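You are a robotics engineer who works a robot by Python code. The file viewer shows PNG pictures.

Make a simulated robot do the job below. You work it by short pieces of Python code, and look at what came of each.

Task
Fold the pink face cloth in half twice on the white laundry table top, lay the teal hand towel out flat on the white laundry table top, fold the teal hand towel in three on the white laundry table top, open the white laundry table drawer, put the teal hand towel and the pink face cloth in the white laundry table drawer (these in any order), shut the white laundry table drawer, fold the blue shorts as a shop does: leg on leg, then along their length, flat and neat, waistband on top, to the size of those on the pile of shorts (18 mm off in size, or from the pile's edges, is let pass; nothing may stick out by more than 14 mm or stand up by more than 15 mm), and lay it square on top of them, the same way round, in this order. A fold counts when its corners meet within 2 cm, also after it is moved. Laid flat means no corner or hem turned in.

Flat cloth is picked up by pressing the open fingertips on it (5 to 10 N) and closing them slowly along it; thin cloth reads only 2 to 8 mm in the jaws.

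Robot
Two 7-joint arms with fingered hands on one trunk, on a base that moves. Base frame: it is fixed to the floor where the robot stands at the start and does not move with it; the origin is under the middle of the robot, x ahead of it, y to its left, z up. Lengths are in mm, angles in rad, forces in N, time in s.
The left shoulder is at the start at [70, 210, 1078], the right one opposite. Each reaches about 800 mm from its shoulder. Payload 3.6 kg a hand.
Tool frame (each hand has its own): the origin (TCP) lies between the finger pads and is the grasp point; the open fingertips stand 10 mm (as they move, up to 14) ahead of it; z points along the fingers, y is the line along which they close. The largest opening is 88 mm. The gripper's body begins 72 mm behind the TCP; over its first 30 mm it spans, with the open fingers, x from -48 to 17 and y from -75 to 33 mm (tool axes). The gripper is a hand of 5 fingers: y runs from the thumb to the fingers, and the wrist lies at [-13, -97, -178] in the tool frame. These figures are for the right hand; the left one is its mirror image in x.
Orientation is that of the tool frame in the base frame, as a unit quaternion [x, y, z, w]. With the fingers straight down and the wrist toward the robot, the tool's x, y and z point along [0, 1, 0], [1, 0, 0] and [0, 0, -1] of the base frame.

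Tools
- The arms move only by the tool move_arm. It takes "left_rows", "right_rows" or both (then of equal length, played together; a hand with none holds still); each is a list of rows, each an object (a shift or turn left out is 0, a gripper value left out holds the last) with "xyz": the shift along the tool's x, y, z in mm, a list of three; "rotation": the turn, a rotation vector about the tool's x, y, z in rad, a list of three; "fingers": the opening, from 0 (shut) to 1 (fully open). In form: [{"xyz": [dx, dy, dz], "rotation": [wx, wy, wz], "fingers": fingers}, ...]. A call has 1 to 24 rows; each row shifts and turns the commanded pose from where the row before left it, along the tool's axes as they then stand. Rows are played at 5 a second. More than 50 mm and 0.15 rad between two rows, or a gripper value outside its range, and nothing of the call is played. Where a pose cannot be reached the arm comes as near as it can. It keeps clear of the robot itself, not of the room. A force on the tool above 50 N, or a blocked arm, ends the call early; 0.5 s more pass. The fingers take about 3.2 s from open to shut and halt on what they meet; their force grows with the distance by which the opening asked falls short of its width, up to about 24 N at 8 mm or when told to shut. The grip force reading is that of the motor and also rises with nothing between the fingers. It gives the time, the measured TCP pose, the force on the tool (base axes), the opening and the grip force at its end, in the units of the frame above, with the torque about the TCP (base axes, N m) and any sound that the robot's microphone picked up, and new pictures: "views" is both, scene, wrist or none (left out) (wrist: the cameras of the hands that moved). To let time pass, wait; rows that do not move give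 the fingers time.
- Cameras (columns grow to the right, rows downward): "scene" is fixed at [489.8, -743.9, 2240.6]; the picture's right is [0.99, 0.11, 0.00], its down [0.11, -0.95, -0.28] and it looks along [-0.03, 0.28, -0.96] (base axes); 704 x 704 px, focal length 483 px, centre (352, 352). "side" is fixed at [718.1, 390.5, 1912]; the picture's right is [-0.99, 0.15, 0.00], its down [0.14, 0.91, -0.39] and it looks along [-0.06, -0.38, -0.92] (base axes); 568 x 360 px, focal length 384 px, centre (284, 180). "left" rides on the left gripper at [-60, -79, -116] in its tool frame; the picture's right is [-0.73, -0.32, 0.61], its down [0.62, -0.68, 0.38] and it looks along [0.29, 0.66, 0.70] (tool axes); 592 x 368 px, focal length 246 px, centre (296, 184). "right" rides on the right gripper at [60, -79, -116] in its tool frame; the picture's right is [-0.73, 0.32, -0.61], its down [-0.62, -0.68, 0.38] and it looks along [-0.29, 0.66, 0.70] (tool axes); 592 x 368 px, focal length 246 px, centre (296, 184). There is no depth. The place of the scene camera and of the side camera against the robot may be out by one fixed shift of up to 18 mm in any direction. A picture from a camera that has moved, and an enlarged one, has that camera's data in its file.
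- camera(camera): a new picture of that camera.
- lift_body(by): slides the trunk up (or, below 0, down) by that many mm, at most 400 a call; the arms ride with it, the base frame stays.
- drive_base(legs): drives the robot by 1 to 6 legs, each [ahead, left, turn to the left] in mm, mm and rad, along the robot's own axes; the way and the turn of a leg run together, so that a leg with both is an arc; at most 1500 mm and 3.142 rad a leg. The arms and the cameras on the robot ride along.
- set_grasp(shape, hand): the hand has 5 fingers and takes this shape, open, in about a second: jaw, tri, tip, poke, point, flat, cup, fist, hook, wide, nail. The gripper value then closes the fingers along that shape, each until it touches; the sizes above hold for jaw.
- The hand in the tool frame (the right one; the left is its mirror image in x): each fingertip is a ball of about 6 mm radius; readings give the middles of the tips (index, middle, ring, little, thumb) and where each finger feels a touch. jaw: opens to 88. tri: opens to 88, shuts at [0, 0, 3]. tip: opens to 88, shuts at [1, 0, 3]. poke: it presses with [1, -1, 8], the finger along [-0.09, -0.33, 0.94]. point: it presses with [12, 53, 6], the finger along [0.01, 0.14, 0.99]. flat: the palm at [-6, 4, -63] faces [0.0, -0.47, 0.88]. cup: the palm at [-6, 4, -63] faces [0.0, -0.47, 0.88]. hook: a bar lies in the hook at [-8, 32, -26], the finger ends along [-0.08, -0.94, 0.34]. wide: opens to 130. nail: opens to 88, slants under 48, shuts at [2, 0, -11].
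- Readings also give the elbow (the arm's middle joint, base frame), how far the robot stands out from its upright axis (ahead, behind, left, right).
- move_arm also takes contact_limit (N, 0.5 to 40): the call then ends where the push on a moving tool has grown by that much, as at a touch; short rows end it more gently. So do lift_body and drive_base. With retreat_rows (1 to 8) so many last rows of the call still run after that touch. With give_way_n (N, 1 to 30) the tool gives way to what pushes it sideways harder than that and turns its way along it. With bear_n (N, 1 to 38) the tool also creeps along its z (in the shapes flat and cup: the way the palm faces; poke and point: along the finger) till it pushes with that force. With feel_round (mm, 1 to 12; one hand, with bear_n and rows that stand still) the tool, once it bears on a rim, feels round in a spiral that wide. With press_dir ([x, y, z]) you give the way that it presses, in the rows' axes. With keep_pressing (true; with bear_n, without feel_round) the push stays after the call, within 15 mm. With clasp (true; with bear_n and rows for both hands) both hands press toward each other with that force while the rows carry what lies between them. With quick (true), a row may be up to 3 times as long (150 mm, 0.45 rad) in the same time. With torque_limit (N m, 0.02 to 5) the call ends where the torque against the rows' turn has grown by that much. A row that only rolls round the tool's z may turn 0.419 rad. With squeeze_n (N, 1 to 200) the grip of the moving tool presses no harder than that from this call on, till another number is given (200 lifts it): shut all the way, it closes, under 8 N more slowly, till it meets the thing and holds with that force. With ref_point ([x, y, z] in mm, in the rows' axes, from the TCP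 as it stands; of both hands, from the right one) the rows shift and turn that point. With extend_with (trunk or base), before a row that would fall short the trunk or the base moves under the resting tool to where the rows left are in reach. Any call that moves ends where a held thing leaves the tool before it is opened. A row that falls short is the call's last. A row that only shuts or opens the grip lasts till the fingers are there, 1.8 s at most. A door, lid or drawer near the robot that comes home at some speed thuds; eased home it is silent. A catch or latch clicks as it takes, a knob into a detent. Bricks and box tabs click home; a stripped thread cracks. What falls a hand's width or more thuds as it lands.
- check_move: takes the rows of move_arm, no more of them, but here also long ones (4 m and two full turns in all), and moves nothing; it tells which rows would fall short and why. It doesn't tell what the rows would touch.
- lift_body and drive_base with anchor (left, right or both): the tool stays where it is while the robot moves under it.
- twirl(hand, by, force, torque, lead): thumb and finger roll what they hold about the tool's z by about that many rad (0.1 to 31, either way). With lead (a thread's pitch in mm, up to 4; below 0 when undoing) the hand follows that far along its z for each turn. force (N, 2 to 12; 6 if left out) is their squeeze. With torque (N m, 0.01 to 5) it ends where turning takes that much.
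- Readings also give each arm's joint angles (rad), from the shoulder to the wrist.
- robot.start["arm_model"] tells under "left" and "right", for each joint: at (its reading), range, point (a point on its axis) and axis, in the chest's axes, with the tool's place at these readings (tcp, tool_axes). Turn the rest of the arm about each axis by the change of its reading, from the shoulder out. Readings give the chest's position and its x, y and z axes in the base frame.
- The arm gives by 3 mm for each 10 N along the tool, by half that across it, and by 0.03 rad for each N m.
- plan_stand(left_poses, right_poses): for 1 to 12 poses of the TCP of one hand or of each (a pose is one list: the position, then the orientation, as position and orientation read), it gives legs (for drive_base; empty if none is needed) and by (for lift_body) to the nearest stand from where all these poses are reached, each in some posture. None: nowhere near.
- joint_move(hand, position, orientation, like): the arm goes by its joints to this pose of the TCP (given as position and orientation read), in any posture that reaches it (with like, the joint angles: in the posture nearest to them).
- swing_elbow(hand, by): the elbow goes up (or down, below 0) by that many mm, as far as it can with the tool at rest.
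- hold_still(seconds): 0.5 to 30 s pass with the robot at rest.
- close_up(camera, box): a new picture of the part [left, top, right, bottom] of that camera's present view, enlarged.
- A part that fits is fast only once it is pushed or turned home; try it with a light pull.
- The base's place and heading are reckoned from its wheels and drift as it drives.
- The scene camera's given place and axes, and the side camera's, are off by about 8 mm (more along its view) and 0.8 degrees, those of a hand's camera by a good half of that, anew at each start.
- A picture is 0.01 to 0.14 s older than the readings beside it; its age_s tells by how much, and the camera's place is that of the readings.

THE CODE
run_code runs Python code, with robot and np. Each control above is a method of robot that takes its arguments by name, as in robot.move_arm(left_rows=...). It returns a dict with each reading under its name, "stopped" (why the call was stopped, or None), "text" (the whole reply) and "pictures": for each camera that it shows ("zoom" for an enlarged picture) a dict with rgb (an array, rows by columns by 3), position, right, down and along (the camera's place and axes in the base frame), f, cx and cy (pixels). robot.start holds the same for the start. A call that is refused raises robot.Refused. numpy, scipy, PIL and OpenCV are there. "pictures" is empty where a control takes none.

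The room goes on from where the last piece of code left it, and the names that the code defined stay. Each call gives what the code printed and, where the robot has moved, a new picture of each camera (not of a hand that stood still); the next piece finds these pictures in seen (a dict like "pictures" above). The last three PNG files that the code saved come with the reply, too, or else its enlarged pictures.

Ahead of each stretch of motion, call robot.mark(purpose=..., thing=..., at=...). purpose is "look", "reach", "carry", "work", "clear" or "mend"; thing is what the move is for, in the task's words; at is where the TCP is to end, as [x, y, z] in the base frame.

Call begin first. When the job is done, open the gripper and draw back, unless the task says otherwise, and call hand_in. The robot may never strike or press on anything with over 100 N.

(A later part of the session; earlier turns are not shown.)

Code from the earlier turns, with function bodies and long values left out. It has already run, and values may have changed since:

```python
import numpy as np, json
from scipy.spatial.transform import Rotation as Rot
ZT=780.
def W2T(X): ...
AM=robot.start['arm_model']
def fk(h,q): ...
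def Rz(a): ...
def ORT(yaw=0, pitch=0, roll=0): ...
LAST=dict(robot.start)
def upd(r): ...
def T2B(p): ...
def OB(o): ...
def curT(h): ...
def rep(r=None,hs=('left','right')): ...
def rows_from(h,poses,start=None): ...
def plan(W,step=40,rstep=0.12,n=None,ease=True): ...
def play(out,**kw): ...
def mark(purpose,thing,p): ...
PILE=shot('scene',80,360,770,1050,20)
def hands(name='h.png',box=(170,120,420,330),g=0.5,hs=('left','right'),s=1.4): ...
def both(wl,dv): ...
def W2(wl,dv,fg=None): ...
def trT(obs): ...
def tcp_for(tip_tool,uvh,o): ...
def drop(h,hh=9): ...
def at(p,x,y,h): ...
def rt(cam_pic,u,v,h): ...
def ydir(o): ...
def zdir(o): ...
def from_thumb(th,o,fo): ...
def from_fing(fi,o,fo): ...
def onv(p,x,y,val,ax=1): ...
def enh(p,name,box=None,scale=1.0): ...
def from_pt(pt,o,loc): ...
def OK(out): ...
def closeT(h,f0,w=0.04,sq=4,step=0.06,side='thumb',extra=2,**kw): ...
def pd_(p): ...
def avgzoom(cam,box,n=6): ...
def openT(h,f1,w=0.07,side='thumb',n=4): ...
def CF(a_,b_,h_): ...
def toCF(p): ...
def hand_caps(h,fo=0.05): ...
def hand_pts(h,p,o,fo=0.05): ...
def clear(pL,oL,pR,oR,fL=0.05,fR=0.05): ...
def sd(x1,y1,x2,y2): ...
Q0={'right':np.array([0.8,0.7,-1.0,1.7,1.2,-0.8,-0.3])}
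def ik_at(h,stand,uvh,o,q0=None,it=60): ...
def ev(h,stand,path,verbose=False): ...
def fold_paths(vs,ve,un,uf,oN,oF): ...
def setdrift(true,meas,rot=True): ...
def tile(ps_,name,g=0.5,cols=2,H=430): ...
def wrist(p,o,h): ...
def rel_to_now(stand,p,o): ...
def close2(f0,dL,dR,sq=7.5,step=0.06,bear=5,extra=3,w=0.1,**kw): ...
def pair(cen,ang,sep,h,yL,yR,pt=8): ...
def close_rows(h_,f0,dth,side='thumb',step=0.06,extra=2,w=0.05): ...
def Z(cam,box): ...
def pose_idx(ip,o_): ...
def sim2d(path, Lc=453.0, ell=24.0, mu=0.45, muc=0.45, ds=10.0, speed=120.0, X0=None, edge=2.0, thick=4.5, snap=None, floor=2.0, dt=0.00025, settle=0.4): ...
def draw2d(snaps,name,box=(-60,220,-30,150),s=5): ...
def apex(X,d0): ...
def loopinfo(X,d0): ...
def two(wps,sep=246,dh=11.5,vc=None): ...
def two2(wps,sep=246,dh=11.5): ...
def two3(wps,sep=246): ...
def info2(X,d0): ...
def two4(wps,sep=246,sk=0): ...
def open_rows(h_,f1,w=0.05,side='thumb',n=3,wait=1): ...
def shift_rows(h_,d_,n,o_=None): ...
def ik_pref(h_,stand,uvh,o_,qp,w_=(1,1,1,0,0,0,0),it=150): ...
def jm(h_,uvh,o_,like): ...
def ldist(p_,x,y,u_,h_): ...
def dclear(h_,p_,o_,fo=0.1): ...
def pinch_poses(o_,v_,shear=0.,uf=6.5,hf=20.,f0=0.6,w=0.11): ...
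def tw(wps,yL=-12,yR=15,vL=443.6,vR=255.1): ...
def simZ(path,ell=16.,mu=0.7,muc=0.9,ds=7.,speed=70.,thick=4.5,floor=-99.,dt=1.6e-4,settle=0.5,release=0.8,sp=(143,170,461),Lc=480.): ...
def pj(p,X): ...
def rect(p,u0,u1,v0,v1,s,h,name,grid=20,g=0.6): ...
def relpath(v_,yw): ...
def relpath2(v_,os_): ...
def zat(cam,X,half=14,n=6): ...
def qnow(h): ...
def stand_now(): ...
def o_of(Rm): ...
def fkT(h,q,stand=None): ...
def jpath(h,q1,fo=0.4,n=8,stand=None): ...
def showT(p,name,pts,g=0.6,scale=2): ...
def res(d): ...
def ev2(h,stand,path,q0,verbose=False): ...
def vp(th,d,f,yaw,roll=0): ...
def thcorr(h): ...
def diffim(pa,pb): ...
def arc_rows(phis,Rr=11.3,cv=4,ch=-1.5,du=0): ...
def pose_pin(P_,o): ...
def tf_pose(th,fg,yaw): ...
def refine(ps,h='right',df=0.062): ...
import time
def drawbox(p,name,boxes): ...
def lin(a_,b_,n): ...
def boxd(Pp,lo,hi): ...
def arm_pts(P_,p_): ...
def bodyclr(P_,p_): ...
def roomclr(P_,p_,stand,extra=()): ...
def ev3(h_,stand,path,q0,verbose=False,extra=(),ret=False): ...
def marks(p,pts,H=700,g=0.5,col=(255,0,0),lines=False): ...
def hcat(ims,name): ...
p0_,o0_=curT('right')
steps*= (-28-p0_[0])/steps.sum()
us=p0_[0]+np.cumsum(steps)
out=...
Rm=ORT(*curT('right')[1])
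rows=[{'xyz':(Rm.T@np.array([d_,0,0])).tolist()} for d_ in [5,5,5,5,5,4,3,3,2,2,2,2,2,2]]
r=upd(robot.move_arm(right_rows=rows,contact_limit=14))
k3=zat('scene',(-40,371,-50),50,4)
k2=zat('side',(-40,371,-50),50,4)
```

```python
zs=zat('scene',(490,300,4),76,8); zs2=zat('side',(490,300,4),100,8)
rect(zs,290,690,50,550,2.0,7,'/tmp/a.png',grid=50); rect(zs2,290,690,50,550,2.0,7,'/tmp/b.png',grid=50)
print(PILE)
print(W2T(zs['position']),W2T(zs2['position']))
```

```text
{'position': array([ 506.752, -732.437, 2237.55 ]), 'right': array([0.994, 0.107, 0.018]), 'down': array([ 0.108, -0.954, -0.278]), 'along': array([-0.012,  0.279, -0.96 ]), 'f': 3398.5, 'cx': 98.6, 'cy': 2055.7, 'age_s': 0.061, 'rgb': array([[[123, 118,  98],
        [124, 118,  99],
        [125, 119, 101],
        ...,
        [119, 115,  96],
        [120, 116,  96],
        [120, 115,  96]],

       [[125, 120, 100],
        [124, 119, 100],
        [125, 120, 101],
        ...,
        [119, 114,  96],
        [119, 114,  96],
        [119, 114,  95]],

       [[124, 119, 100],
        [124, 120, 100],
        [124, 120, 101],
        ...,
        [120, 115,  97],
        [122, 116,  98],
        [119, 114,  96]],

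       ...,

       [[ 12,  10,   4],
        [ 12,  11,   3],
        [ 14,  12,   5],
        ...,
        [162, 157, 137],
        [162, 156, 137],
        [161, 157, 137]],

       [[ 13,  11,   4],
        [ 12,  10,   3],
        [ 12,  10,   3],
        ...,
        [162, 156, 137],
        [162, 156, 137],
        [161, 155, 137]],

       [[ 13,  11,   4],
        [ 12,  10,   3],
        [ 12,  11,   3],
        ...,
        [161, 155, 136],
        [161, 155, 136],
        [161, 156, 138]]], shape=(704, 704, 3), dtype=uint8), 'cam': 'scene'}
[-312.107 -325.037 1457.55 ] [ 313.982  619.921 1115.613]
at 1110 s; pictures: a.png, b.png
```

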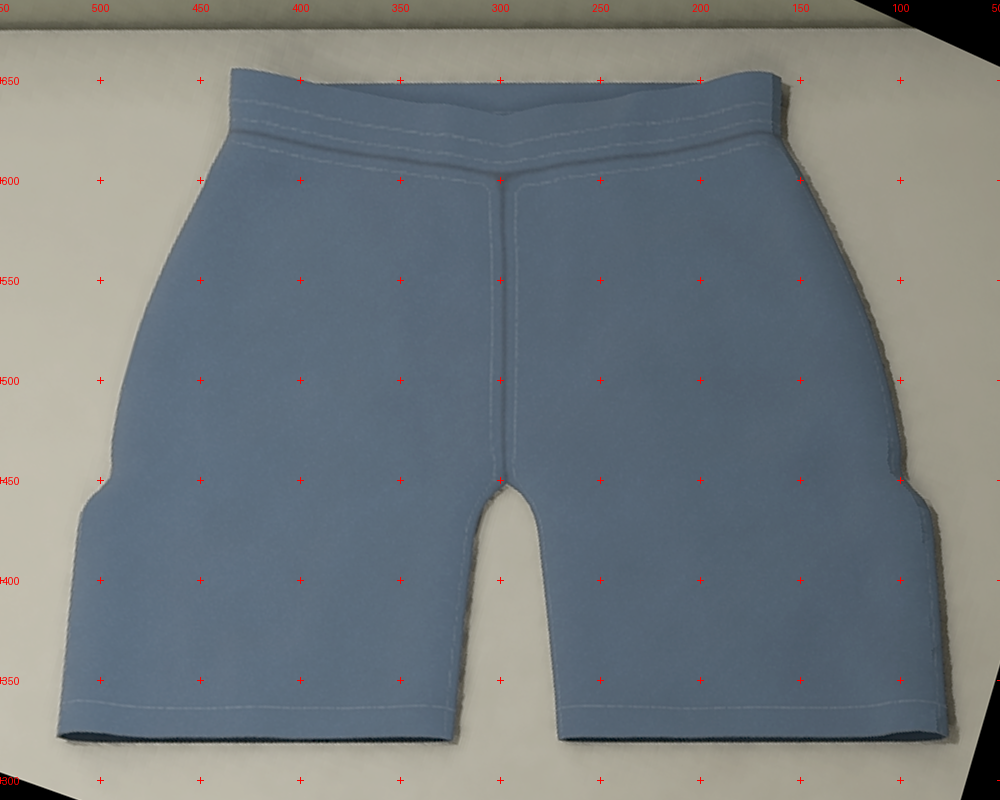

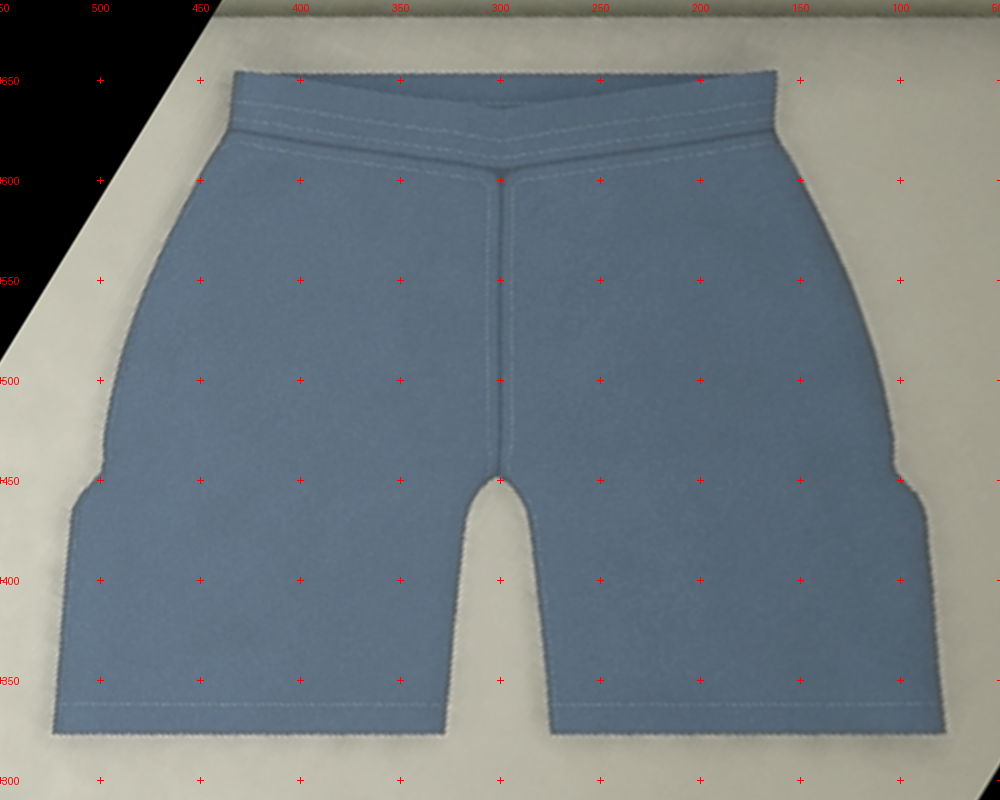

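```python
SH_OUT=np.array([(0,27),(0,222),(112,213),(130,197),(180,192),(230,176),(280,148),(302,137),(331,135),(331,0)],float)
def sT(pose,x,y):
    ou,ov,ph=pose; c_,s_=np.cos(np.radians(ph)),np.sin(np.radians(ph)); return np.array([ou+x*c_-y*s_,ov+x*s_+y*c_])
def pose_by(x,y,u,v,ph):
    q_=sT((0,0,ph),x,y); return (u-q_[0],v-q_[1],ph)
def foldpath(vH=290,ph1=110,dv=-40,sp=20,pe=-45):
    P0_=pose_by(0,222,-20,vH,104.7); wc=sT(P0_,331,0); P1_=pose_by(331,0,-20,wc[1]+dv,ph1); yw=ph1-90
    res={}
    for h_,(x,y),arc,sg in (('left',(318,123),[(-100,80,30),(-50,115,15),(0,125,0),(55,100,-15),(100,55,pe+10),(123,24,pe)],-1),('right',(14,209),[(-140,150,25),(-70,200,12),(0,212,0),(70,170,-15),(150,90,pe+10),(209,24,pe)],1)):
        pp=[((*sT(P0_,x,y),10),(0,55,sg*sp))]
        for d_,hh,pt in arc: pp.append(((*sT(P1_,x,-d_),hh),(yw,pt,sg*sp)))
        res[h_]=pp
    return res,P0_,P1_
fp,Pa,Pb=foldpath()
for h_ in fp:
    for w_ in fp[h_]: print(h_,np.round(w_[0]),w_[1])
t0=time.time(); res=[]
for su in (-420,-340,-260,-180):
  for sz in (1074,1200,1330):
    for sa in (0,0.3):
      sv=430-(0-su)*np.tan(sa)*0.9
      stx=(su,sv,sa,sz); sc=[ev3(h_,stx,fp[h_],Q0[h_]) for h_ in ('left','right')]
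      sc2=[ev3(h_,stx,fp[h_][3:],Q0[h_]) for h_ in ('left','right')]; sc1=[ev3(h_,stx,fp[h_][:4],Q0[h_]) for h_ in ('left','right')]
      print(su,round(sv),sa,sz,'all',np.round(sc,2),'first',np.round(sc1,2),'last',np.round(sc2,2))
print(time.time()-t0)
```

```text
left [ -5. 623.  10.] (0, 55, -20)
left [-110.  580.   80.] (20, 30, -20)
left [-63. 597. 115.] (20, 15, -20)
left [-16. 614. 125.] (20, 0, -20)
left [ 36. 633. 100.] (20, -15, -20)
left [ 78. 648.  55.] (20, -35, -20)
left [100. 656.  24.] (20, -45, -20)
right [-11. 307.  10.] (0, 55, 20)
right [-43. 281. 150.] (20, 25, 20)
right [ 23. 305. 200.] (20, 12, 20)
right [ 88. 329. 212.] (20, 0, 20)
right [154. 353. 170.] (20, -15, 20)
right [229. 380.  90.] (20, -35, 20)
right [285. 400.  24.] (20, -45, 20)
-420 430 0 1074 all [-4.85 -2.33] first [-4.85 -1.83] last [-0.75 -2.33]
-420 313 0.3 1074 all [-2.65 -5.65] first [-2.65 -5.65] last [ 0.02 -1.67]
-420 430 0 1200 all [-0.79 -2.97] first [-0.79  0.06] last [ 0.06 -2.97]
-420 313 0.3 1200 all [-0.33 -2.32] first [ 0.15 -1.42] last [-0.33 -2.32]
-420 430 0 1330 all [ 0.   -4.17] first [0.   0.42] last [ 0.14 -4.16]
-420 313 0.3 1330 all [-1.62 -3.6 ] first [0.09 0.21] last [-1.58 -3.57]
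-340 430 0 1074 all [-10.06  -5.15] first [-10.06  -5.15] last [-4.62 -0.87]
-340 335 0.3 1074 all [-5.66 -7.56] first [-5.66 -7.56] last [-0.56 -0.5 ]
-340 430 0 1200 all [-2.65 -1.7 ] first [-2.65 -1.7 ] last [-2.11 -1.52]
-340 335 0.3 1200 all [-0.87 -3.6 ] first [-0.87 -3.6 ] last [ 0.08 -0.75]
-340 430 0 1330 all [ 0.06 -2.64] first [0.06 0.19] last [ 0.22 -2.64]
-340 335 0.3 1330 all [-0.11 -1.77] first [0.35 0.06] last [-0.11 -1.77]
-260 430 0 1074 all [-8.14 -5.94] first [-8.14 -5.94] last [-8.09 -0.42]
-260 358 0.3 1074 all [ -8.19 -10.1 ] first [ -8.19 -10.1 ] last [-4.69 -2.23]
-260 430 0 1200 all [-5.09 -4.56] first [-5.09 -4.56] last [-5.1  -0.85]
-260 358 0.3 1200 all [-2.73 -6.86] first [-2.73 -6.86] last [-2.08 -3.16]
-260 430 0 1330 all [ 0.05 -1.22] first [0.05 0.01] last [ 0.11 -1.22]
-260 358 0.3 1330 all [-0.27 -0.95] first [-0.27 -0.95] last [ 0.22 -0.4 ]
-180 430 0 1074 all [ -7.23 -16.89] first [-7.23 -8.84] last [-7.35 -3.26]
-180 380 0.3 1074 all [-7.01 -9.26] first [-7.01 -9.26] last [-7.14 -5.6 ]
-180 430 0 1200 all [-5.35 -8.63] first [-5.35 -6.11] last [-5.38 -4.91]
-180 380 0.3 1200 all [-5.14 -8.53] first [-5.14 -8.53] last [-5.15 -9.24]
-180 430 0 1330 all [-0.2  -1.33] first [-0.2  -1.33] last [ 0.08 -0.85]
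-180 380 0.3 1330 all [ 0.   -8.71] first [ 0.   -2.28] last [ 0.11 -2.25]
6.798553466796875
at 1110 s; pictures: none, as the robot has not moved
```

```python
SEEDS=[np.array(x) for x in ([0.8,0.7,-1.,1.7,1.2,-0.8,-0.3],[1.8,0.9,-2.0,1.5,1.0,-1.0,0.8],[0.1,0.4,-0.8,1.8,-1.2,-0.8,1.4],[1.2,1.2,-1.6,1.2,1.5,-1.2,0.0],[0.0,0.5,0.2,1.8,2.0,-0.9,-1.6])]
def score_q(h_,stand,q,ep,er,P_,extra=()):
    rg=np.array(AM[h_]['range']); mg=np.min(np.minimum(q-rg[:,0],rg[:,1]-q)); p_=fk(h_,q)[0]
    s=mg if (ep<2 and er<0.02) else -ep/50-er*3
    return min(s,q[3]-0.4,(bodyclr(P_,p_)-10)/100,(roomclr(P_,p_,stand,extra)-5)/60)
def bestq(h_,stand,uvh,o_,seeds=SEEDS):
    best=(-99,None)
    for q0 in seeds:
        q,ep,er,mg,P_=ik_at(h_,stand,uvh,o_,q0,it=50); s=score_q(h_,stand,q,ep,er,P_)
        if s>best[0]: best=(s,q)
    return best
for sp in (0,20,35):
  fp,Pa,Pb=foldpath(sp=sp)
  print('splay',sp)
  for sz in (1150,1260,1380):
    for su in (-330,-250,-170,-90):
      line=''
      for sa,sv in ((0,470),(0.35,420)):
        stx=(su,sv,sa,sz)
        line+='   sa %.2f last L %.2f R %.2f apex L %.2f R %.2f'%(sa,bestq('left',stx,*fp['left'][-1])[0],bestq('right',stx,*fp['right'][-1])[0],bestq('left',stx,*fp['left'][3])[0],bestq('right',stx,*fp['right'][3])[0])
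      print(sz,su,line)
```

```text
splay 0
1150 -330    sa 0.00 last L 0.20 R -0.70 apex L -2.08 R 0.09   sa 0.35 last L 0.17 R 0.05 apex L 0.01 R -1.41
1150 -250    sa 0.00 last L 0.20 R 0.08 apex L -4.40 R -2.09   sa 0.35 last L 0.22 R 0.15 apex L -2.64 R -4.36
1150 -170    sa 0.00 last L 0.16 R 0.18 apex L -4.77 R -5.76   sa 0.35 last L 0.21 R 0.19 apex L -3.27 R -7.35
1150 -90    sa 0.00 last L -0.40 R 0.22 apex L -3.22 R -7.08   sa 0.35 last L 0.17 R 0.21 apex L -6.90 R -8.02
1260 -330    sa 0.00 last L 0.29 R -1.53 apex L -0.20 R 0.15   sa 0.35 last L 0.22 R -0.37 apex L -0.10 R -0.85
1260 -250    sa 0.00 last L 0.29 R -0.11 apex L -1.12 R -1.38   sa 0.35 last L 0.27 R 0.23 apex L -0.19 R -3.60
1260 -170    sa 0.00 last L 0.27 R 0.22 apex L -1.76 R -4.27   sa 0.35 last L 0.26 R 0.27 apex L -1.89 R -6.52
1260 -90    sa 0.00 last L 0.24 R 0.25 apex L -0.92 R -6.23   sa 0.35 last L 0.23 R 0.27 apex L -2.41 R -5.89
1380 -330    sa 0.00 last L 0.40 R -2.49 apex L 0.28 R 0.37   sa 0.35 last L -0.44 R -1.75 apex L 0.30 R 0.18
1380 -250    sa 0.00 last L 0.43 R -1.44 apex L 0.29 R 0.15   sa 0.35 last L 0.35 R -0.41 apex L 0.36 R 0.01
1380 -170    sa 0.00 last L 0.43 R -0.11 apex L 0.26 R -0.19   sa 0.35 last L 0.36 R 0.37 apex L 0.26 R -0.99
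1380 -90    sa 0.00 last L 0.43 R 0.31 apex L 0.16 R -1.19   sa 0.35 last L 0.36 R 0.37 apex L 0.23 R -0.91
splay 20
1150 -330    sa 0.00 last L 0.35 R -0.77 apex L -2.10 R 0.17   sa 0.35 last L 0.28 R 0.09 apex L -0.70 R -0.91
1150 -250    sa 0.00 last L 0.38 R 0.12 apex L -7.16 R -1.33   sa 0.35 last L 0.32 R 0.23 apex L -3.64 R -4.14
1150 -170    sa 0.00 last L 0.15 R 0.24 apex L -6.69 R -4.62   sa 0.35 last L 0.32 R 0.29 apex L -6.44 R -6.59
1150 -90    sa 0.00 last L -0.69 R 0.30 apex L -3.86 R -6.50   sa 0.35 last L 0.18 R 0.32 apex L -4.06 R -6.82
1260 -330    sa 0.00 last L 0.47 R -1.55 apex L -0.23 R 0.24   sa 0.35 last L 0.35 R -0.44 apex L 0.16 R 0.00
1260 -250    sa 0.00 last L 0.53 R -0.18 apex L -1.72 R -0.34   sa 0.35 last L 0.40 R 0.31 apex L -0.40 R -3.00
1260 -170    sa 0.00 last L 0.45 R 0.30 apex L -1.48 R -3.49   sa 0.35 last L 0.43 R 0.40 apex L -1.94 R -5.17
1260 -90    sa 0.00 last L 0.27 R 0.35 apex L -0.67 R -4.76   sa 0.35 last L 0.46 R 0.43 apex L -1.36 R -3.41
1380 -330    sa 0.00 last L 0.59 R -2.99 apex L 0.38 R 0.48   sa 0.35 last L -0.29 R -1.60 apex L 0.53 R 0.27
1380 -250    sa 0.00 last L 0.69 R -1.62 apex L 0.29 R 0.25   sa 0.35 last L 0.51 R -0.48 apex L 0.37 R 0.09
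1380 -170    sa 0.00 last L 0.76 R -0.22 apex L 0.28 R 0.07   sa 0.35 last L 0.57 R 0.49 apex L 0.29 R -0.33
1380 -90    sa 0.00 last L 0.73 R 0.44 apex L 0.30 R -0.38   sa 0.35 last L 0.63 R 0.57 apex L 0.28 R -0.58
splay 35
1150 -330    sa 0.00 last L 0.54 R -0.77 apex L -4.01 R 0.25   sa 0.35 last L 0.39 R 0.14 apex L -0.62 R -0.13
1150 -250    sa 0.00 last L 0.38 R 0.16 apex L -5.18 R -0.45   sa 0.35 last L 0.44 R 0.31 apex L -3.85 R -3.11
1150 -170    sa 0.00 last L 0.14 R 0.30 apex L -3.25 R -3.37   sa 0.35 last L 0.41 R 0.41 apex L -4.96 R -5.71
1150 -90    sa 0.00 last L -0.38 R 0.37 apex L -2.97 R -5.42   sa 0.35 last L 0.19 R 0.46 apex L -3.07 R -4.81
1260 -330    sa 0.00 last L 0.68 R -1.67 apex L 0.02 R 0.35   sa 0.35 last L 0.46 R -0.41 apex L 0.20 R 0.11
1260 -250    sa 0.00 last L 0.67 R -0.22 apex L -0.90 R 0.08   sa 0.35 last L 0.54 R 0.36 apex L 0.03 R -1.42
1260 -170    sa 0.00 last L 0.46 R 0.34 apex L -0.82 R -1.64   sa 0.35 last L 0.62 R 0.51 apex L -0.71 R -3.49
1260 -90    sa 0.00 last L 0.32 R 0.44 apex L 0.03 R -3.32   sa 0.35 last L 0.50 R 0.61 apex L -0.44 R -2.58
1380 -330    sa 0.00 last L 0.64 R -3.05 apex L 0.45 R 0.61   sa 0.35 last L -0.18 R -1.81 apex L 0.60 R 0.40
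1380 -250    sa 0.00 last L 0.93 R -1.50 apex L 0.38 R 0.38   sa 0.35 last L 0.59 R -0.54 apex L 0.46 R 0.21
1380 -170    sa 0.00 last L 0.93 R -0.28 apex L 0.38 R 0.20   sa 0.35 last L 0.74 R 0.48 apex L 0.39 R 0.09
1380 -90    sa 0.00 last L 0.80 R 0.50 apex L 0.28 R 0.09   sa 0.35 last L 0.87 R 0.72 apex L 0.39 R 0.06
at 1110 s; pictures: none, as the robot has not moved
```

```python
def dens(pp,n=2):
    o_=[pp[0]]
    for i in range(len(pp)-1): o_+=lin(pp[i],pp[i+1],n)
    return o_
def evbest(h_,stx,pp,verbose=False):
    best=(-99,None)
    for q0 in SEEDS:
        s,qs=ev3(h_,stx,pp,q0,ret=True)
        if s>best[0]: best=(s,qs[0])
    if verbose: ev3(h_,stx,pp,best[1],True)
    return best
t0=time.time()
for sp in (20,32):
  fp,Pa,Pb=foldpath(sp=sp,ph1=106,pe=-42)
  for sz in (1300,1350,1395):
    line=''
    for su,sv,sa in ((-300,420,0.3),(-250,420,0.3),(-200,430,0.3),(-250,470,0.15),(-200,470,0.15),(-250,400,0.45)):
        stx=(su,sv,sa,sz); line+=' | %d %.2f: %.2f %.2f'%(su,sa,evbest('left',stx,dens(fp['left']))[0],evbest('right',stx,dens(fp['right']))[0])
    print(sp,sz,line)
print(time.time()-t0)
```

```text
20 1300  | -300 0.30: 0.15 -1.88 | -250 0.30: 0.08 -2.89 | -200 0.30: 0.01 -3.72 | -250 0.15: 0.03 -1.80 | -200 0.15: -0.15 -2.65 | -250 0.45: 0.10 -3.48
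20 1350  | -300 0.30: 0.27 -0.48 | -250 0.30: 0.16 -0.72 | -200 0.30: 0.04 -1.53 | -250 0.15: 0.09 -0.12 | -200 0.15: -0.05 -0.76 | -250 0.45: 0.06 -1.12
20 1395  | -300 0.30: -0.21 -1.19 | -250 0.30: 0.04 -0.82 | -200 0.30: -1.10 -2.53 | -250 0.15: -0.64 -0.69 | -200 0.15: -0.99 -1.94 | -250 0.45: -0.45 -1.84
32 1300  | -300 0.30: 0.13 -0.56 | -250 0.30: 0.03 -1.46 | -200 0.30: -0.14 -2.18 | -250 0.15: 0.03 -0.46 | -200 0.15: 0.04 -1.26 | -250 0.45: 0.17 -1.83
32 1350  | -300 0.30: 0.05 -0.54 | -250 0.30: -0.02 -0.26 | -200 0.30: -0.93 -0.80 | -250 0.15: -0.47 -0.21 | -200 0.15: -0.58 -0.61 | -250 0.45: 0.05 -0.62
32 1395  | -300 0.30: -0.35 -1.30 | -250 0.30: -0.52 -1.39 | -200 0.30: -0.72 -1.38 | -250 0.15: -0.62 -1.15 | -200 0.15: -1.36 -1.63 | -250 0.45: -0.36 -2.48
42.67404580116272
at 1110 s; pictures: none, as the robot has not moved
```

```python
def foldpath(vH=290,ph1=107,dv=-40,sp=22,pe=-44,spa=32):
    P0_=pose_by(0,222,-20,vH,104.7); wc=sT(P0_,331,0); P1_=pose_by(331,0,-20,wc[1]+dv,ph1); yw=ph1-90
    res={}
    for h_,(x,y),arc,sg in (('left',(318,123),[(-100,80,28,sp),(-65,105,5,spa),(0,120,-10,spa),(45,103,-22,spa),(95,60,pe+6,sp+4),(123,24,pe,sp)],-1),('right',(14,209),[(-140,150,22,sp),(-75,198,0,spa),(0,208,-12,spa),(45,185,-24,spa),(140,100,pe+6,sp+4),(209,24,pe,sp)],1)):
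        pp=[((*sT(P0_,x,y),10),(0,55,sg*sp))]
        for d_,hh,pt,s_ in arc: pp.append(((*sT(P1_,x,-d_),hh),(yw,pt,sg*s_)))
        res[h_]=pp
    return res,P0_,P1_
fp,Pa,Pb=foldpath()
t0=time.time()
for sz in (1150,1220,1290):
  for sa in (0,0.3):
    line='first '
    for su in (-520,-460,-400):
      for dv_ in (0,60):
        stx=(su,440+dv_+su*np.tan(sa)*0.6,sa,sz); line+=' | %d %d: %.2f %.2f'%(su,stx[1],evbest('left',stx,fp['left'][:3])[0],evbest('right',stx,fp['right'][:3])[0])
    print(sz,sa,line)
    line='last  '
    for su in (-340,-290,-240):
      for dv_ in (0,60):
        stx=(su,460+dv_+su*np.tan(sa)*0.6,sa,sz); line+=' | %d %d: %.2f %.2f'%(su,stx[1],evbest('left',stx,fp['left'][4:])[0],evbest('right',stx,fp['right'][4:])[0])
    print(sz,sa,line)
print(time.time()-t0)
```

```text
1150 0 first  | -520 440: 0.06 0.22 | -520 500: 0.08 0.29 | -460 440: -0.79 0.02 | -460 500: -0.58 0.10 | -400 440: -2.99 -1.99 | -400 500: -2.64 -0.67
1150 0 last   | -340 460: 0.07 -0.68 | -340 520: 0.05 -0.57 | -290 460: -1.13 0.09 | -290 520: -1.31 0.08 | -240 460: -3.05 0.19 | -240 520: -3.41 0.19
1150 0.3 first  | -520 343: 0.24 -0.13 | -520 403: 0.22 0.01 | -460 354: 0.07 -2.51 | -460 414: 0.07 -1.80 | -400 365: -0.71 -5.10 | -400 425: -0.66 -3.31
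1150 0.3 last   | -340 396: 0.28 0.12 | -340 456: 0.29 0.12 | -290 406: 0.16 0.15 | -290 466: 0.11 0.17 | -240 415: -0.16 -0.36 | -240 475: -0.71 0.00
1220 0 first  | -520 440: 0.27 0.34 | -520 500: 0.28 0.41 | -460 440: 0.11 0.16 | -460 500: 0.12 0.23 | -400 440: -0.31 0.01 | -400 500: -0.13 0.09
1220 0 last   | -340 460: 0.19 -1.20 | -340 520: 0.18 -1.11 | -290 460: 0.05 -0.34 | -290 520: 0.03 -0.13 | -240 460: -0.88 0.23 | -240 520: -1.08 0.22
1220 0.3 first  | -520 343: 0.43 0.13 | -520 403: 0.42 0.16 | -460 354: 0.28 -0.29 | -460 414: 0.28 0.01 | -400 365: 0.16 -1.84 | -400 425: 0.12 -1.12
1220 0.3 last   | -340 396: 0.33 -0.11 | -340 456: 0.35 -0.01 | -290 406: 0.28 0.20 | -290 466: 0.23 0.22 | -240 415: 0.12 0.02 | -240 475: 0.08 0.05
1290 0 first  | -520 440: 0.43 0.52 | -520 500: 0.21 0.57 | -460 440: 0.32 0.35 | -460 500: 0.17 0.42 | -400 440: 0.11 0.21 | -400 500: 0.22 0.28
1290 0 last   | -340 460: 0.37 -1.76 | -340 520: 0.36 -1.67 | -290 460: 0.24 -0.85 | -290 520: 0.23 -0.76 | -240 460: 0.13 0.04 | -240 520: 0.12 0.14
1290 0.3 first  | -520 343: -0.21 0.32 | -520 403: 0.14 0.34 | -460 354: 0.43 0.19 | -460 414: 0.46 0.22 | -400 365: 0.36 0.09 | -400 425: 0.33 0.13
1290 0.3 last   | -340 396: 0.36 -0.79 | -340 456: 0.39 -0.61 | -290 406: 0.41 0.14 | -290 466: 0.40 0.26 | -240 415: 0.30 0.14 | -240 475: 0.26 0.17
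19.831851482391357
at 1110 s; pictures: none, as the robot has not moved
```

```python
PI_=(323,300,0.); PF_=pose_by(0,222,-19,200,104.7)
def pole_of(Pa_,Pb_):
    th=np.radians(Pb_[2]-Pa_[2]); Rr=Rz(th)[:2,:2]; return np.linalg.solve(np.eye(2)-Rr,np.array(Pb_[:2])-Rr@np.array(Pa_[:2]))
def pose_at(Pa_,Pb_,t):
    pl=pole_of(Pa_,Pb_); dth=(Pb_[2]-Pa_[2])*t; q_=pl+Rz(np.radians(dth))[:2,:2]@(np.array(Pa_[:2])-pl); return (q_[0],q_[1],Pa_[2]+dth)
print(pole_of(PI_,PF_))
PP={'left':(280,112),'right':(25,155)}
def dragpose(h_,t,y0,p0,p1,hh=12):
    ps_=pose_at(PI_,PF_,t); o_=(y0+ps_[2],p0+(p1-p0)*t,0.)
    return (from_thumb((*sT(ps_,*PP[h_]),hh),o_,0.0),o_)
t0=time.time()
for sz in (1020,1090):
 for su,sv,sa in ((-130,330,0),(-130,400,0),(-170,330,-0.2),(-170,400,-0.2),(-200,380,-0.35)):
  stx=(su,sv,sa,sz); line=''
  for y0 in (-65,-45): line+=' L%d %s'%(y0,[round(evbest('left',stx,[dragpose('left',t,y0,32,20) for t in np.linspace(0,tm,5)])[0],2) for tm in (0.4,0.55)])
  for y0 in (-30,-5): line+=' R%d %s'%(y0,[round(evbest('right',stx,[dragpose('right',t,y0,25,20) for t in np.linspace(0,tm,5)])[0],2) for tm in (0.4,0.55)])
  print(stx,line.replace('np.float64',''))
print(time.time()-t0)
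```

```text
[276.211 229.074]
(-130, 330, 0, 1020)  L-65 [(-0.43), (-0.43)] L-45 [(0.32), (-0.4)] R-30 [(-1.64), (-1.64)] R-5 [(-0.37), (-0.81)]
(-130, 400, 0, 1020)  L-65 [(-0.46), (-0.46)] L-45 [(0.27), -0.56] R-30 [(-0.36), (-2.2)] R-5 [(-0.64), (-3.24)]
(-170, 330, -0.2, 1020)  L-65 [(-0.46), (-0.46)] L-45 [(0.33), (-0.26)] R-30 [(-2.98), (-2.98)] R-5 [(-0.08), (-0.08)]
(-170, 400, -0.2, 1020)  L-65 [(-0.45), (-0.45)] L-45 [(0.29), (-0.51)] R-30 [(-1.14), (-1.14)] R-5 [(0.0), (-0.27)]
(-200, 380, -0.35, 1020)  L-65 [(-0.5), (-0.5)] L-45 [(0.31), (-0.4)] R-30 [(-2.67), (-2.67)] R-5 [(0.05), (0.05)]
(-130, 330, 0, 1090)  L-65 [(-0.72), (-0.72)] L-45 [(0.25), (0.11)] R-30 [(-1.95), (-1.95)] R-5 [-0.44, -0.34]
(-130, 400, 0, 1090)  L-65 [(-0.73), (-0.73)] L-45 [(0.19), (0.1)] R-30 [(-0.61), (-0.68)] R-5 [-0.54, (-1.05)]
(-170, 330, -0.2, 1090)  L-65 [(-0.87), (-0.87)] L-45 [(0.24), (0.12)] R-30 [(-2.03), (-2.0)] R-5 [(-0.32), -0.31]
(-170, 400, -0.2, 1090)  L-65 [(-0.9), (-0.9)] L-45 [(0.22), (0.1)] R-30 [(-1.25), (-1.25)] R-5 [-0.25, -0.25]
(-200, 380, -0.35, 1090)  L-65 [(-0.93), (-0.93)] L-45 [(0.21), (0.11)] R-30 [(-2.1), (-2.1)] R-5 [0.04, (0.07)]
17.88130474090576
at 1110 s; pictures: none, as the robot has not moved
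```

```python
t0=time.time()
for sz in (1090,1170):
 for su,sv,sa in ((-300,330,0),(-300,400,0),(-350,330,0.1),(-350,400,0.1),(-330,300,0.28),(-400,320,0.28)):
  stx=(su,sv,sa,sz); line=''
  for y0 in (-65,-45): line+=' L%d %s'%(y0,[round(evbest('left',stx,[dragpose('left',t,y0,32,20) for t in np.linspace(tm,1,5)])[0],2) for tm in (0.4,0.55)])
  for y0 in (-30,-5): line+=' R%d %s'%(y0,[round(evbest('right',stx,[dragpose('right',t,y0,25,20) for t in np.linspace(tm,1,5)])[0],2) for tm in (0.4,0.55)])
  print(stx,line.replace('np.float64',''))
print(time.time()-t0)
```

```text
(-300, 330, 0, 1090)  L-65 [-0.4, -0.4] L-45 [-0.43, -0.43] R-30 [-0.08, (0.14)] R-5 [(0.33), (0.32)]
(-300, 400, 0, 1090)  L-65 [-0.45, -0.45] L-45 [(-0.66), (-0.66)] R-30 [(0.12), (0.1)] R-5 [(0.29), (0.29)]
(-350, 330, 0.1, 1090)  L-65 [-0.21, -0.21] L-45 [(-0.33), (-0.33)] R-30 [0.08, (0.22)] R-5 [(0.43), (0.41)]
(-350, 400, 0.1, 1090)  L-65 [-0.34, -0.34] L-45 [(-0.99), (-0.99)] R-30 [(0.2), (0.19)] R-5 [(0.38), (0.38)]
(-330, 300, 0.28, 1090)  L-65 [(-0.44), -0.16] L-45 [-0.34, -0.34] R-30 [0.0, (0.06)] R-5 [(0.24), (0.24)]
(-400, 320, 0.28, 1090)  L-65 [(-2.96), -0.21] L-45 [(-33.29), (-0.55)] R-30 [(0.21), (0.27)] R-5 [(0.48), (0.46)]
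(-300, 330, 0, 1170)  L-65 [-0.05, -0.05] L-45 [-0.35, -0.35] R-30 [(0.19), (0.34)] R-5 [0.46, (0.51)]
(-300, 400, 0, 1170)  L-65 [-0.38, -0.38] L-45 [-0.44, -0.44] R-30 [(0.29), (0.31)] R-5 [(0.44), (0.43)]
(-350, 330, 0.1, 1170)  L-65 [(-0.63), -0.03] L-45 [-0.29, -0.29] R-30 [(0.22), (0.42)] R-5 [(0.51), (0.5)]
(-350, 400, 0.1, 1170)  L-65 [(-0.52), -0.2] L-45 [-0.34, -0.34] R-30 [(0.4), (0.39)] R-5 [(0.48), (0.47)]
(-330, 300, 0.28, 1170)  L-65 [(-1.03), 0.04] L-45 [(-30.56), -0.24] R-30 [0.17, (0.28)] R-5 [(0.44), (0.44)]
(-400, 320, 0.28, 1170)  L-65 [(-3.02), (-0.06)] L-45 [(-25.12), -0.28] R-30 [0.33, (0.46)] R-5 [(0.49), (0.55)]
21.360650062561035
at 1110 s; pictures: none, as the robot has not moved
```

```python
def dragpose(h_,t,y0,y1,p0,p1,hh=12):
    ps_=pose_at(PI_,PF_,t); o_=(y0+(y1-y0)*t,p0+(p1-p0)*t,0.)
    return (from_thumb((*sT(ps_,*PP[h_]),hh),o_,0.0),o_)
LP=(-40,5,32,22); RP=(15,70,25,22)
for sz in (1074,1120):
 for su,sv,sa in ((-130,330,0),(-170,330,0),(-170,380,0),(-190,350,-0.15)):
  stx=(su,sv,sa,sz); line=''
  line+=' L %s'%([round(evbest('left',stx,[dragpose('left',t,*LP) for t in np.linspace(0,tm,5)])[0],2) for tm in (0.35,0.5)])
  line+=' R %s'%([round(evbest('right',stx,[dragpose('right',t,*RP) for t in np.linspace(0,tm,5)])[0],2) for tm in (0.35,0.5)])
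  print(stx,line.replace('np.float64',''))
for sz in (1120,1200):
 for su,sv,sa in ((-300,330,0),(-350,330,0),(-350,330,0.14),(-330,300,0.28),(-380,320,0.28)):
  stx=(su,sv,sa,sz); line=''
  line+=' L %s'%([round(evbest('left',stx,[dragpose('left',t,*LP) for t in np.linspace(tm,1,5)])[0],2) for tm in (0.35,0.5)])
  line+=' R %s'%([round(evbest('right',stx,[dragpose('right',t,*RP) for t in np.linspace(tm,1,5)])[0],2) for tm in (0.35,0.5)])
  print(stx,line.replace('np.float64',''))
evbest('left',(-350,330,0,1120),[dragpose('left',t,*LP) for t in np.linspace(0.45,1,5)],True)
evbest('right',(-170,330,0,1120),[dragpose('right',t,*RP) for t in np.linspace(0,0.45,5)],True)
print([clear(*dragpose('left',t,*LP),*dragpose('right',t,*RP)) for t in (0,0.2,0.4,0.7,1)])
```

```text
(-130, 330, 0, 1074)  L [(0.44), (0.28)] R [-0.81, -0.58]
(-170, 330, 0, 1074)  L [(-0.21), (-0.21)] R [-0.68, -0.58]
(-170, 380, 0, 1074)  L [(-0.25), (-0.25)] R [-0.65, -0.51]
(-190, 350, -0.15, 1074)  L [(-0.02), (-0.02)] R [-0.44, -0.34]
(-130, 330, 0, 1120)  L [(0.24), (0.24)] R [-0.3, -0.2]
(-170, 330, 0, 1120)  L [(-0.68), (-0.68)] R [-0.13, -0.15]
(-170, 380, 0, 1120)  L [(-0.71), (-0.71)] R [-0.09, -0.09]
(-190, 350, -0.15, 1120)  L [(-0.33), (-0.33)] R [0.18, 0.19]
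(-300, 330, 0, 1120)  L [(-0.8), (-0.8)] R [(0.23), (0.22)]
(-350, 330, 0, 1120)  L [(-0.32), (0.03)] R [(0.38), (0.37)]
(-350, 330, 0.14, 1120)  L [(-1.54), (0.1)] R [(0.28), (0.28)]
(-330, 300, 0.28, 1120)  L [(-1.67), (0.11)] R [(0.16), (0.15)]
(-380, 320, 0.28, 1120)  L [(-2.58), (-0.17)] R [(0.29), (0.29)]
(-300, 330, 0, 1200)  L [(-0.15), (0.2)] R [(0.46), (0.45)]
(-350, 330, 0, 1200)  L [(-1.48), (0.28)] R [(0.55), (0.59)]
(-350, 330, 0.14, 1200)  L [(-2.85), (0.3)] R [(0.51), (0.5)]
(-330, 300, 0.28, 1200)  L [(-3.34), (0.03)] R [(0.4), (0.39)]
(-380, 320, 0.28, 1200)  L [(-4.07), (-0.8)] R [(0.51), (0.51)]
l [369. 591.  17.] [-20.  28.   0.] err 0 0.00 mg 0.79 body 140 room 67 [ 1.26  0.7  -1.77  0.99  0.54  0.03  1.03] el [308. 384. -81.]
l [276. 602.  17.] [-14.  26.   0.] err 0 0.00 mg 0.95 body 160 room 69 [ 0.8   0.97 -1.15  1.57  0.3  -0.38  0.96] el [ 215.  448. -127.]
l [183. 590.  17.] [-7. 25.  0.] err 0 0.00 mg 0.53 body 171 room 72 [ 0.43  1.09 -0.89  1.98  0.02 -0.68  1.2 ] el [ 151.  472. -138.]
l [ 97. 555.  17.] [-1. 23.  0.] err 0 0.00 mg 0.21 body 169 room 76 [ 0.13  1.07 -0.76  2.3  -0.19 -1.01  1.3 ] el [ 109.  470. -159.]
l [ 21. 499.  17.] [ 5. 22.  0.] err 0 0.00 mg 0.03 body 80 room 97 [-0.38  0.48 -0.43  2.49 -0.45 -1.15  0.8 ] el [ -10.  341. -267.]
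r [353. 456.  17.] [15. 25.  0.] err 0 0.00 mg 0.23 body 42 room 51 [ 0.67  0.05 -1.22  1.59 -0.28 -1.19  1.11] el [ 266. -200. -235.]
r [305. 467.  17.] [21. 25.  0.] err 0 0.00 mg 0.27 body 27 room 14 [ 0.43  0.02 -1.08  1.74 -0.36 -1.14  0.85] el [ 210. -192. -272.]
r [256. 467.  17.] [27. 24.  0.] err 0 0.00 mg 0.31 body 29 room -6 [ 0.26  0.03 -1.03  1.89 -0.37 -1.11  0.67] el [ 162. -196. -293.]
r [208. 458.  17.] [34. 24.  0.] err 0 0.00 mg 0.33 body 40 room 10 [ 0.12  0.09 -1.02  2.04 -0.33 -1.08  0.52] el [ 121. -213. -303.]
r [163. 439.  17.] [40. 24.  0.] err 0 0.00 mg 0.32 body 55 room 33 [ 0.01  0.18 -1.02  2.19 -0.27 -1.05  0.4 ] el [  88. -243. -306.]
[(53.9, 13, 5), (72.0, 13, 1), (95.0, 13, 1), (138.9, 13, 1), (181.4, 13, 1)]
at 1110 s; pictures: none, as the robot has not moved
```

```python
def ik2(h_,stand,uvh,o_,q0,it=14):
    su,sv,sa,sz=stand; pos=Rz(-sa)@np.array([uvh[0]-su,uvh[1]-sv,uvh[2]+ZT-sz],float); Rt=Rz(-sa)@ORT(*o_)
    rg=np.array(AM[h_]['range']); q=np.array(q0,float)
    for k_ in range(it):
        p_,Rm,P_,A_=fk(h_,q); e_=np.r_[(pos-p_)/300,Rot.from_matrix(Rt@Rm.T).as_rotvec()]
        J=np.r_[np.cross(A_,p_-P_).T/300,A_.T]; Ji=J.T@np.linalg.inv(J@J.T+5e-4*np.eye(6))
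        g_=np.maximum(0,0.25-(q-rg[:,0]))-np.maximum(0,0.25-(rg[:,1]-q))
        dq=Ji@e_+(np.eye(7)-Ji@J)@(0.5*g_)*(k_<it-4); dq*=min(1,0.3/max(np.abs(dq).max(),1e-9)); q=np.clip(q+dq,rg[:,0],rg[:,1])
        if np.abs(dq).max()<2e-4 and k_>1: break
    p_,Rm,P_,A_=fk(h_,q); return q,np.linalg.norm(pos-p_),np.linalg.norm(Rot.from_matrix(Rt@Rm.T).as_rotvec()),np.array(P_)
def ev4(h_,stand,path,q0,verbose=False,extra=()):
    q=np.array(q0,float); worst=9; qs=[]
    for i,(uvh,o_) in enumerate(path):
        stx=stand[i] if isinstance(stand,list) else stand
        q,ep,er,P_=ik2(h_,stx,uvh,o_,q); s=score_q(h_,stx,q,ep,er,P_,extra); qs.append(q); worst=min(worst,s)
        if verbose:
            p_=fk(h_,q)[0]; print(h_[0],np.round(uvh),np.round(o_),'s %.2f err %.0f body %.0f room %.0f'%(s,ep,bodyclr(P_,p_),roomclr(P_,p_,stx,extra)),q.round(2),'el',P_[3].round())
    return worst,qs
def swivels(h_,stand,uvh,o_,n=7,ds=0.3):
    res=[]
    for q0 in (SEEDS[0],SEEDS[2]):
        q,ep,er,mg,P_=ik_at(h_,stand,uvh,o_,q0,it=60)
        if ep>2 or er>0.02: continue
        if any(np.abs(q-x).max()<0.35 for x in res): continue
        res.append(q)
        for sg in (1,-1):
            qq=q.copy(); nv0=None
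            for j in range(n):
                p_,Rm,P_,A_=fk(h_,qq); J=np.r_[np.cross(A_,p_-P_).T/300,A_.T]; nv=np.linalg.svd(J)[2][-1]
                nv=nv*(sg*np.sign(nv[2]) if nv0 is None else np.sign(nv@nv0)); nv0=nv
                q2,ep,er,P_=ik2(h_,stand,uvh,o_,qq+ds*nv,it=4)
                if ep>2 or er>0.02 or np.abs(q2-qq).max()<0.05: break
                qq=q2; res.append(qq)
    return res
def evb(h_,stand,path,verbose=False):
    st0=stand[0] if isinstance(stand,list) else stand; best=(-9,None)
    for q0 in swivels(h_,st0,*path[0]):
        s,qs=ev4(h_,stand,path,q0)
        if s>best[0]: best=(s,qs)
    if verbose and best[1] is not None: ev4(h_,stand,path,best[1][0],True)
    return best
def two_stand(h_,PR,sA,sB,tm,n=5):
    p1=[dragpose(h_,t,*PR) for t in np.linspace(0,tm,n)]; p2=[dragpose(h_,t,*PR) for t in np.linspace(tm,1,n)][1:]
    mids=[tuple(np.array(sA)*(1-t)+np.array(sB)*t) for t in (0.33,0.66,1)]
    return [sA]*n+mids+[sB]*len(p2),p1+[p1[-1]]*3+p2
t0=time.time()
for sz in (1100,1160):
  for sA in ((-120,340,0,sz),(-90,350,0.15,sz)):
    for sB in ((-350,330,0,sz),(-360,320,0.15,sz),(-370,320,0.28,sz)):
      print(sA,sB,[round(float(evb(h_,*two_stand(h_,PR,sA,sB,0.52))[0]),2) for h_,PR in (('left',LP),('right',RP))])
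print(time.time()-t0)
```

```text
(-120, 340, 0, 1100) (-350, 330, 0, 1100) [-0.21, -0.4]
(-120, 340, 0, 1100) (-360, 320, 0.15, 1100) [0.07, -0.4]
(-120, 340, 0, 1100) (-370, 320, 0.28, 1100) [0.18, -0.4]
(-90, 350, 0.15, 1100) (-350, 330, 0, 1100) [-0.28, -0.56]
(-90, 350, 0.15, 1100) (-360, 320, 0.15, 1100) [0.07, -0.56]
(-90, 350, 0.15, 1100) (-370, 320, 0.28, 1100) [0.18, -0.56]
(-120, 340, 0, 1160) (-350, 330, 0, 1160) [0.1, 0.22]
(-120, 340, 0, 1160) (-360, 320, 0.15, 1160) [0.1, 0.22]
(-120, 340, 0, 1160) (-370, 320, 0.28, 1160) [0.04, 0.22]
(-90, 350, 0.15, 1160) (-350, 330, 0, 1160) [0.04, 0.16]
(-90, 350, 0.15, 1160) (-360, 320, 0.15, 1160) [0.04, 0.16]
(-90, 350, 0.15, 1160) (-370, 320, 0.28, 1160) [0.04, 0.16]
10.618773937225342
at 1110 s; pictures: none, as the robot has not moved
```

```python
sA=(-110,340,0,1150); sB=(-365,320,0.2,1150)
for h_,PR in (('left',LP),('right',RP)):
    s_,qs=evb(h_,*two_stand(h_,PR,sA,sB,0.52),True)
for q in swivels('right',sA,*dragpose('right',0,*RP)):
    P_=np.array(fk('right',q)[2]); print(q.round(2),P_[3].round(),round(ev4('right',*two_stand('right',RP,sA,sB,0.52),q)[0],2))
```

```text
l [606. 409.  18.] [-40.  32.   0.] s 0.32 err 0 body 102 room 57 [ 1.18  0.31 -1.76  0.72  0.38  0.26  1.06] el [ 344.  277. -118.]
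l [554. 481.  17.] [-34.  31.   0.] s 0.81 err 0 body 132 room 60 [ 1.03  0.66 -1.5   1.21  0.38  0.    0.88] el [ 292.  376. -130.]
l [487. 539.  17.] [-28.  29.   0.] s 0.94 err 0 body 152 room 63 [ 0.72  0.91 -1.17  1.57  0.27 -0.18  0.85] el [ 215.  435. -149.]
l [408. 579.  17.] [-22.  28.   0.] s 0.63 err 0 body 169 room 65 [ 0.28  1.07 -0.79  1.88  0.05 -0.32  0.99] el [ 133.  468. -154.]
l [322. 600.  17.] [-17.  27.   0.] s 0.36 err 0 body 178 room 68 [-0.28  1.15 -0.4   2.15 -0.27 -0.44  1.25] el [  56.  485. -137.]
l [322. 600.  17.] [-17.  27.   0.] s 0.65 err 0 body 164 room 68 [ 0.35  1.02 -0.83  1.86  0.1  -0.39  0.95] el [ 147.  460. -160.]
l [322. 600.  17.] [-17.  27.   0.] s 1.05 err 0 body 142 room 68 [ 0.79  0.8  -1.16  1.46  0.41 -0.28  0.72] el [ 240.  411. -155.]
l [322. 600.  17.] [-17.  27.   0.] s 0.41 err 0 body 114 room 68 [ 1.27  0.4  -1.92  0.81  0.96  0.09  0.7 ] el [344. 305. -95.]
l [240. 600.  17.] [-11.  26.   0.] s 1.00 err 0 body 125 room 70 [ 0.74  0.65 -1.03  1.4   0.45 -0.41  0.58] el [ 254.  375. -180.]
l [160. 583.  17.] [-6. 24.  0.] s 0.72 err 0 body 130 room 73 [ 0.44  0.72 -0.82  1.79  0.13 -0.66  0.78] el [ 189.  397. -212.]
l [ 86. 549.  17.] [-0. 23.  0.] s 0.43 err 0 body 129 room 78 [ 0.2   0.71 -0.75  2.08 -0.12 -0.9   0.92] el [ 137.  395. -236.]
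l [ 21. 499.  17.] [ 5. 22.  0.] s 0.25 err 0 body 114 room 92 [ 0.02  0.6  -0.81  2.26 -0.39 -1.15  0.98] el [  94.  367. -263.]
r [353. 456.  17.] [15. 25.  0.] s 0.21 err 0 body 35 room 41 [ 0.43  0.08 -1.19  1.73 -0.47 -1.2   1.06] el [ 207. -209. -275.]
r [297. 467.  17.] [22. 25.  0.] s 0.22 err 0 body 41 room 30 [ 0.35  0.12 -1.24  1.87 -0.48 -1.19  0.99] el [ 182. -222. -286.]
r [241. 465.  17.] [29. 24.  0.] s 0.23 err 0 body 53 room 24 [ 0.28  0.2  -1.31  2.01 -0.49 -1.18  0.93] el [ 159. -245. -292.]
r [187. 450.  17.] [36. 24.  0.] s 0.26 err 0 body 71 room 25 [ 0.22  0.32 -1.38  2.16 -0.5  -1.15  0.89] el [ 140. -279. -291.]
r [138. 422.  17.] [44. 23.  0.] s 0.21 err 0 body 64 room 35 [ 0.18  0.47 -1.46  2.3  -0.51 -1.09  0.86] el [ 124. -324. -281.]
r [138. 422.  17.] [44. 23.  0.] s 0.31 err 0 body 95 room 51 [ 0.34  0.49 -1.32  2.2  -0.3  -1.02  0.88] el [ 169. -330. -265.]
r [138. 422.  17.] [44. 23.  0.] s 0.46 err 0 body 101 room 74 [ 0.48  0.52 -1.22  2.05 -0.11 -0.91  0.88] el [ 206. -340. -243.]
r [138. 422.  17.] [44. 23.  0.] s 0.65 err 0 body 108 room 74 [ 0.62  0.55 -1.16  1.84  0.06 -0.76  0.86] el [ 237. -348. -218.]
r [ 99. 387.  17.] [50. 23.  0.] s 0.52 err 0 body 130 room 75 [ 0.58  0.72 -1.2   2.    0.11 -0.67  0.81] el [ 214. -392. -202.]
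r [ 70. 345.  17.] [57. 23.  0.] s 0.41 err 0 body 152 room 76 [ 0.58  0.91 -1.24  2.1   0.19 -0.52  0.75] el [ 191. -435. -171.]
r [ 50. 297.  17.] [63. 22.  0.] s 0.36 err 0 body 171 room 76 [ 0.64  1.1  -1.35  2.15  0.31 -0.31  0.65] el [ 170. -472. -128.]
r [ 41. 246.  17.] [70. 22.  0.] s 0.39 err 0 body 184 room 77 [ 1.01  1.26 -1.78  2.12  0.55 -0.04  0.43] el [ 167. -494.  -70.]
[ 0.21 -0.04 -0.95  1.73 -0.58 -1.07  0.81] [ 149. -175. -295.] 0.09
[ 0.08 -0.15 -0.81  1.73 -0.63 -0.97  0.64] [ 112. -145. -298.] -0.02
[-0.04 -0.27 -0.68  1.73 -0.67 -0.86  0.46] [  80. -111. -291.] -0.09
[-0.14 -0.4  -0.57  1.73 -0.68 -0.75  0.28] [  54.  -77. -277.] -0.14
[ 0.35  0.05 -1.1   1.73 -0.51 -1.16  0.98] [ 186. -199. -284.] 0.19
[ 0.5   0.11 -1.26  1.73 -0.44 -1.24  1.14] [ 224. -216. -265.] 0.2
[ 0.66  0.14 -1.42  1.73 -0.35 -1.3   1.3 ] [ 259. -226. -240.] 0.14
[ 0.81  0.15 -1.59  1.73 -0.26 -1.35  1.46] [ 291. -229. -211.] 0.08
[ 0.97  0.14 -1.75  1.73 -0.16 -1.38  1.62] [ 319. -225. -177.] 0.04
[ 1.12  0.1  -1.91  1.73 -0.05 -1.4   1.79] [ 341. -214. -141.] -0.09
[ 1.27  0.03 -2.06  1.73  0.05 -1.4   1.96] [ 357. -196. -103.] -0.59
at 1110 s; pictures: none, as the robot has not moved
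```

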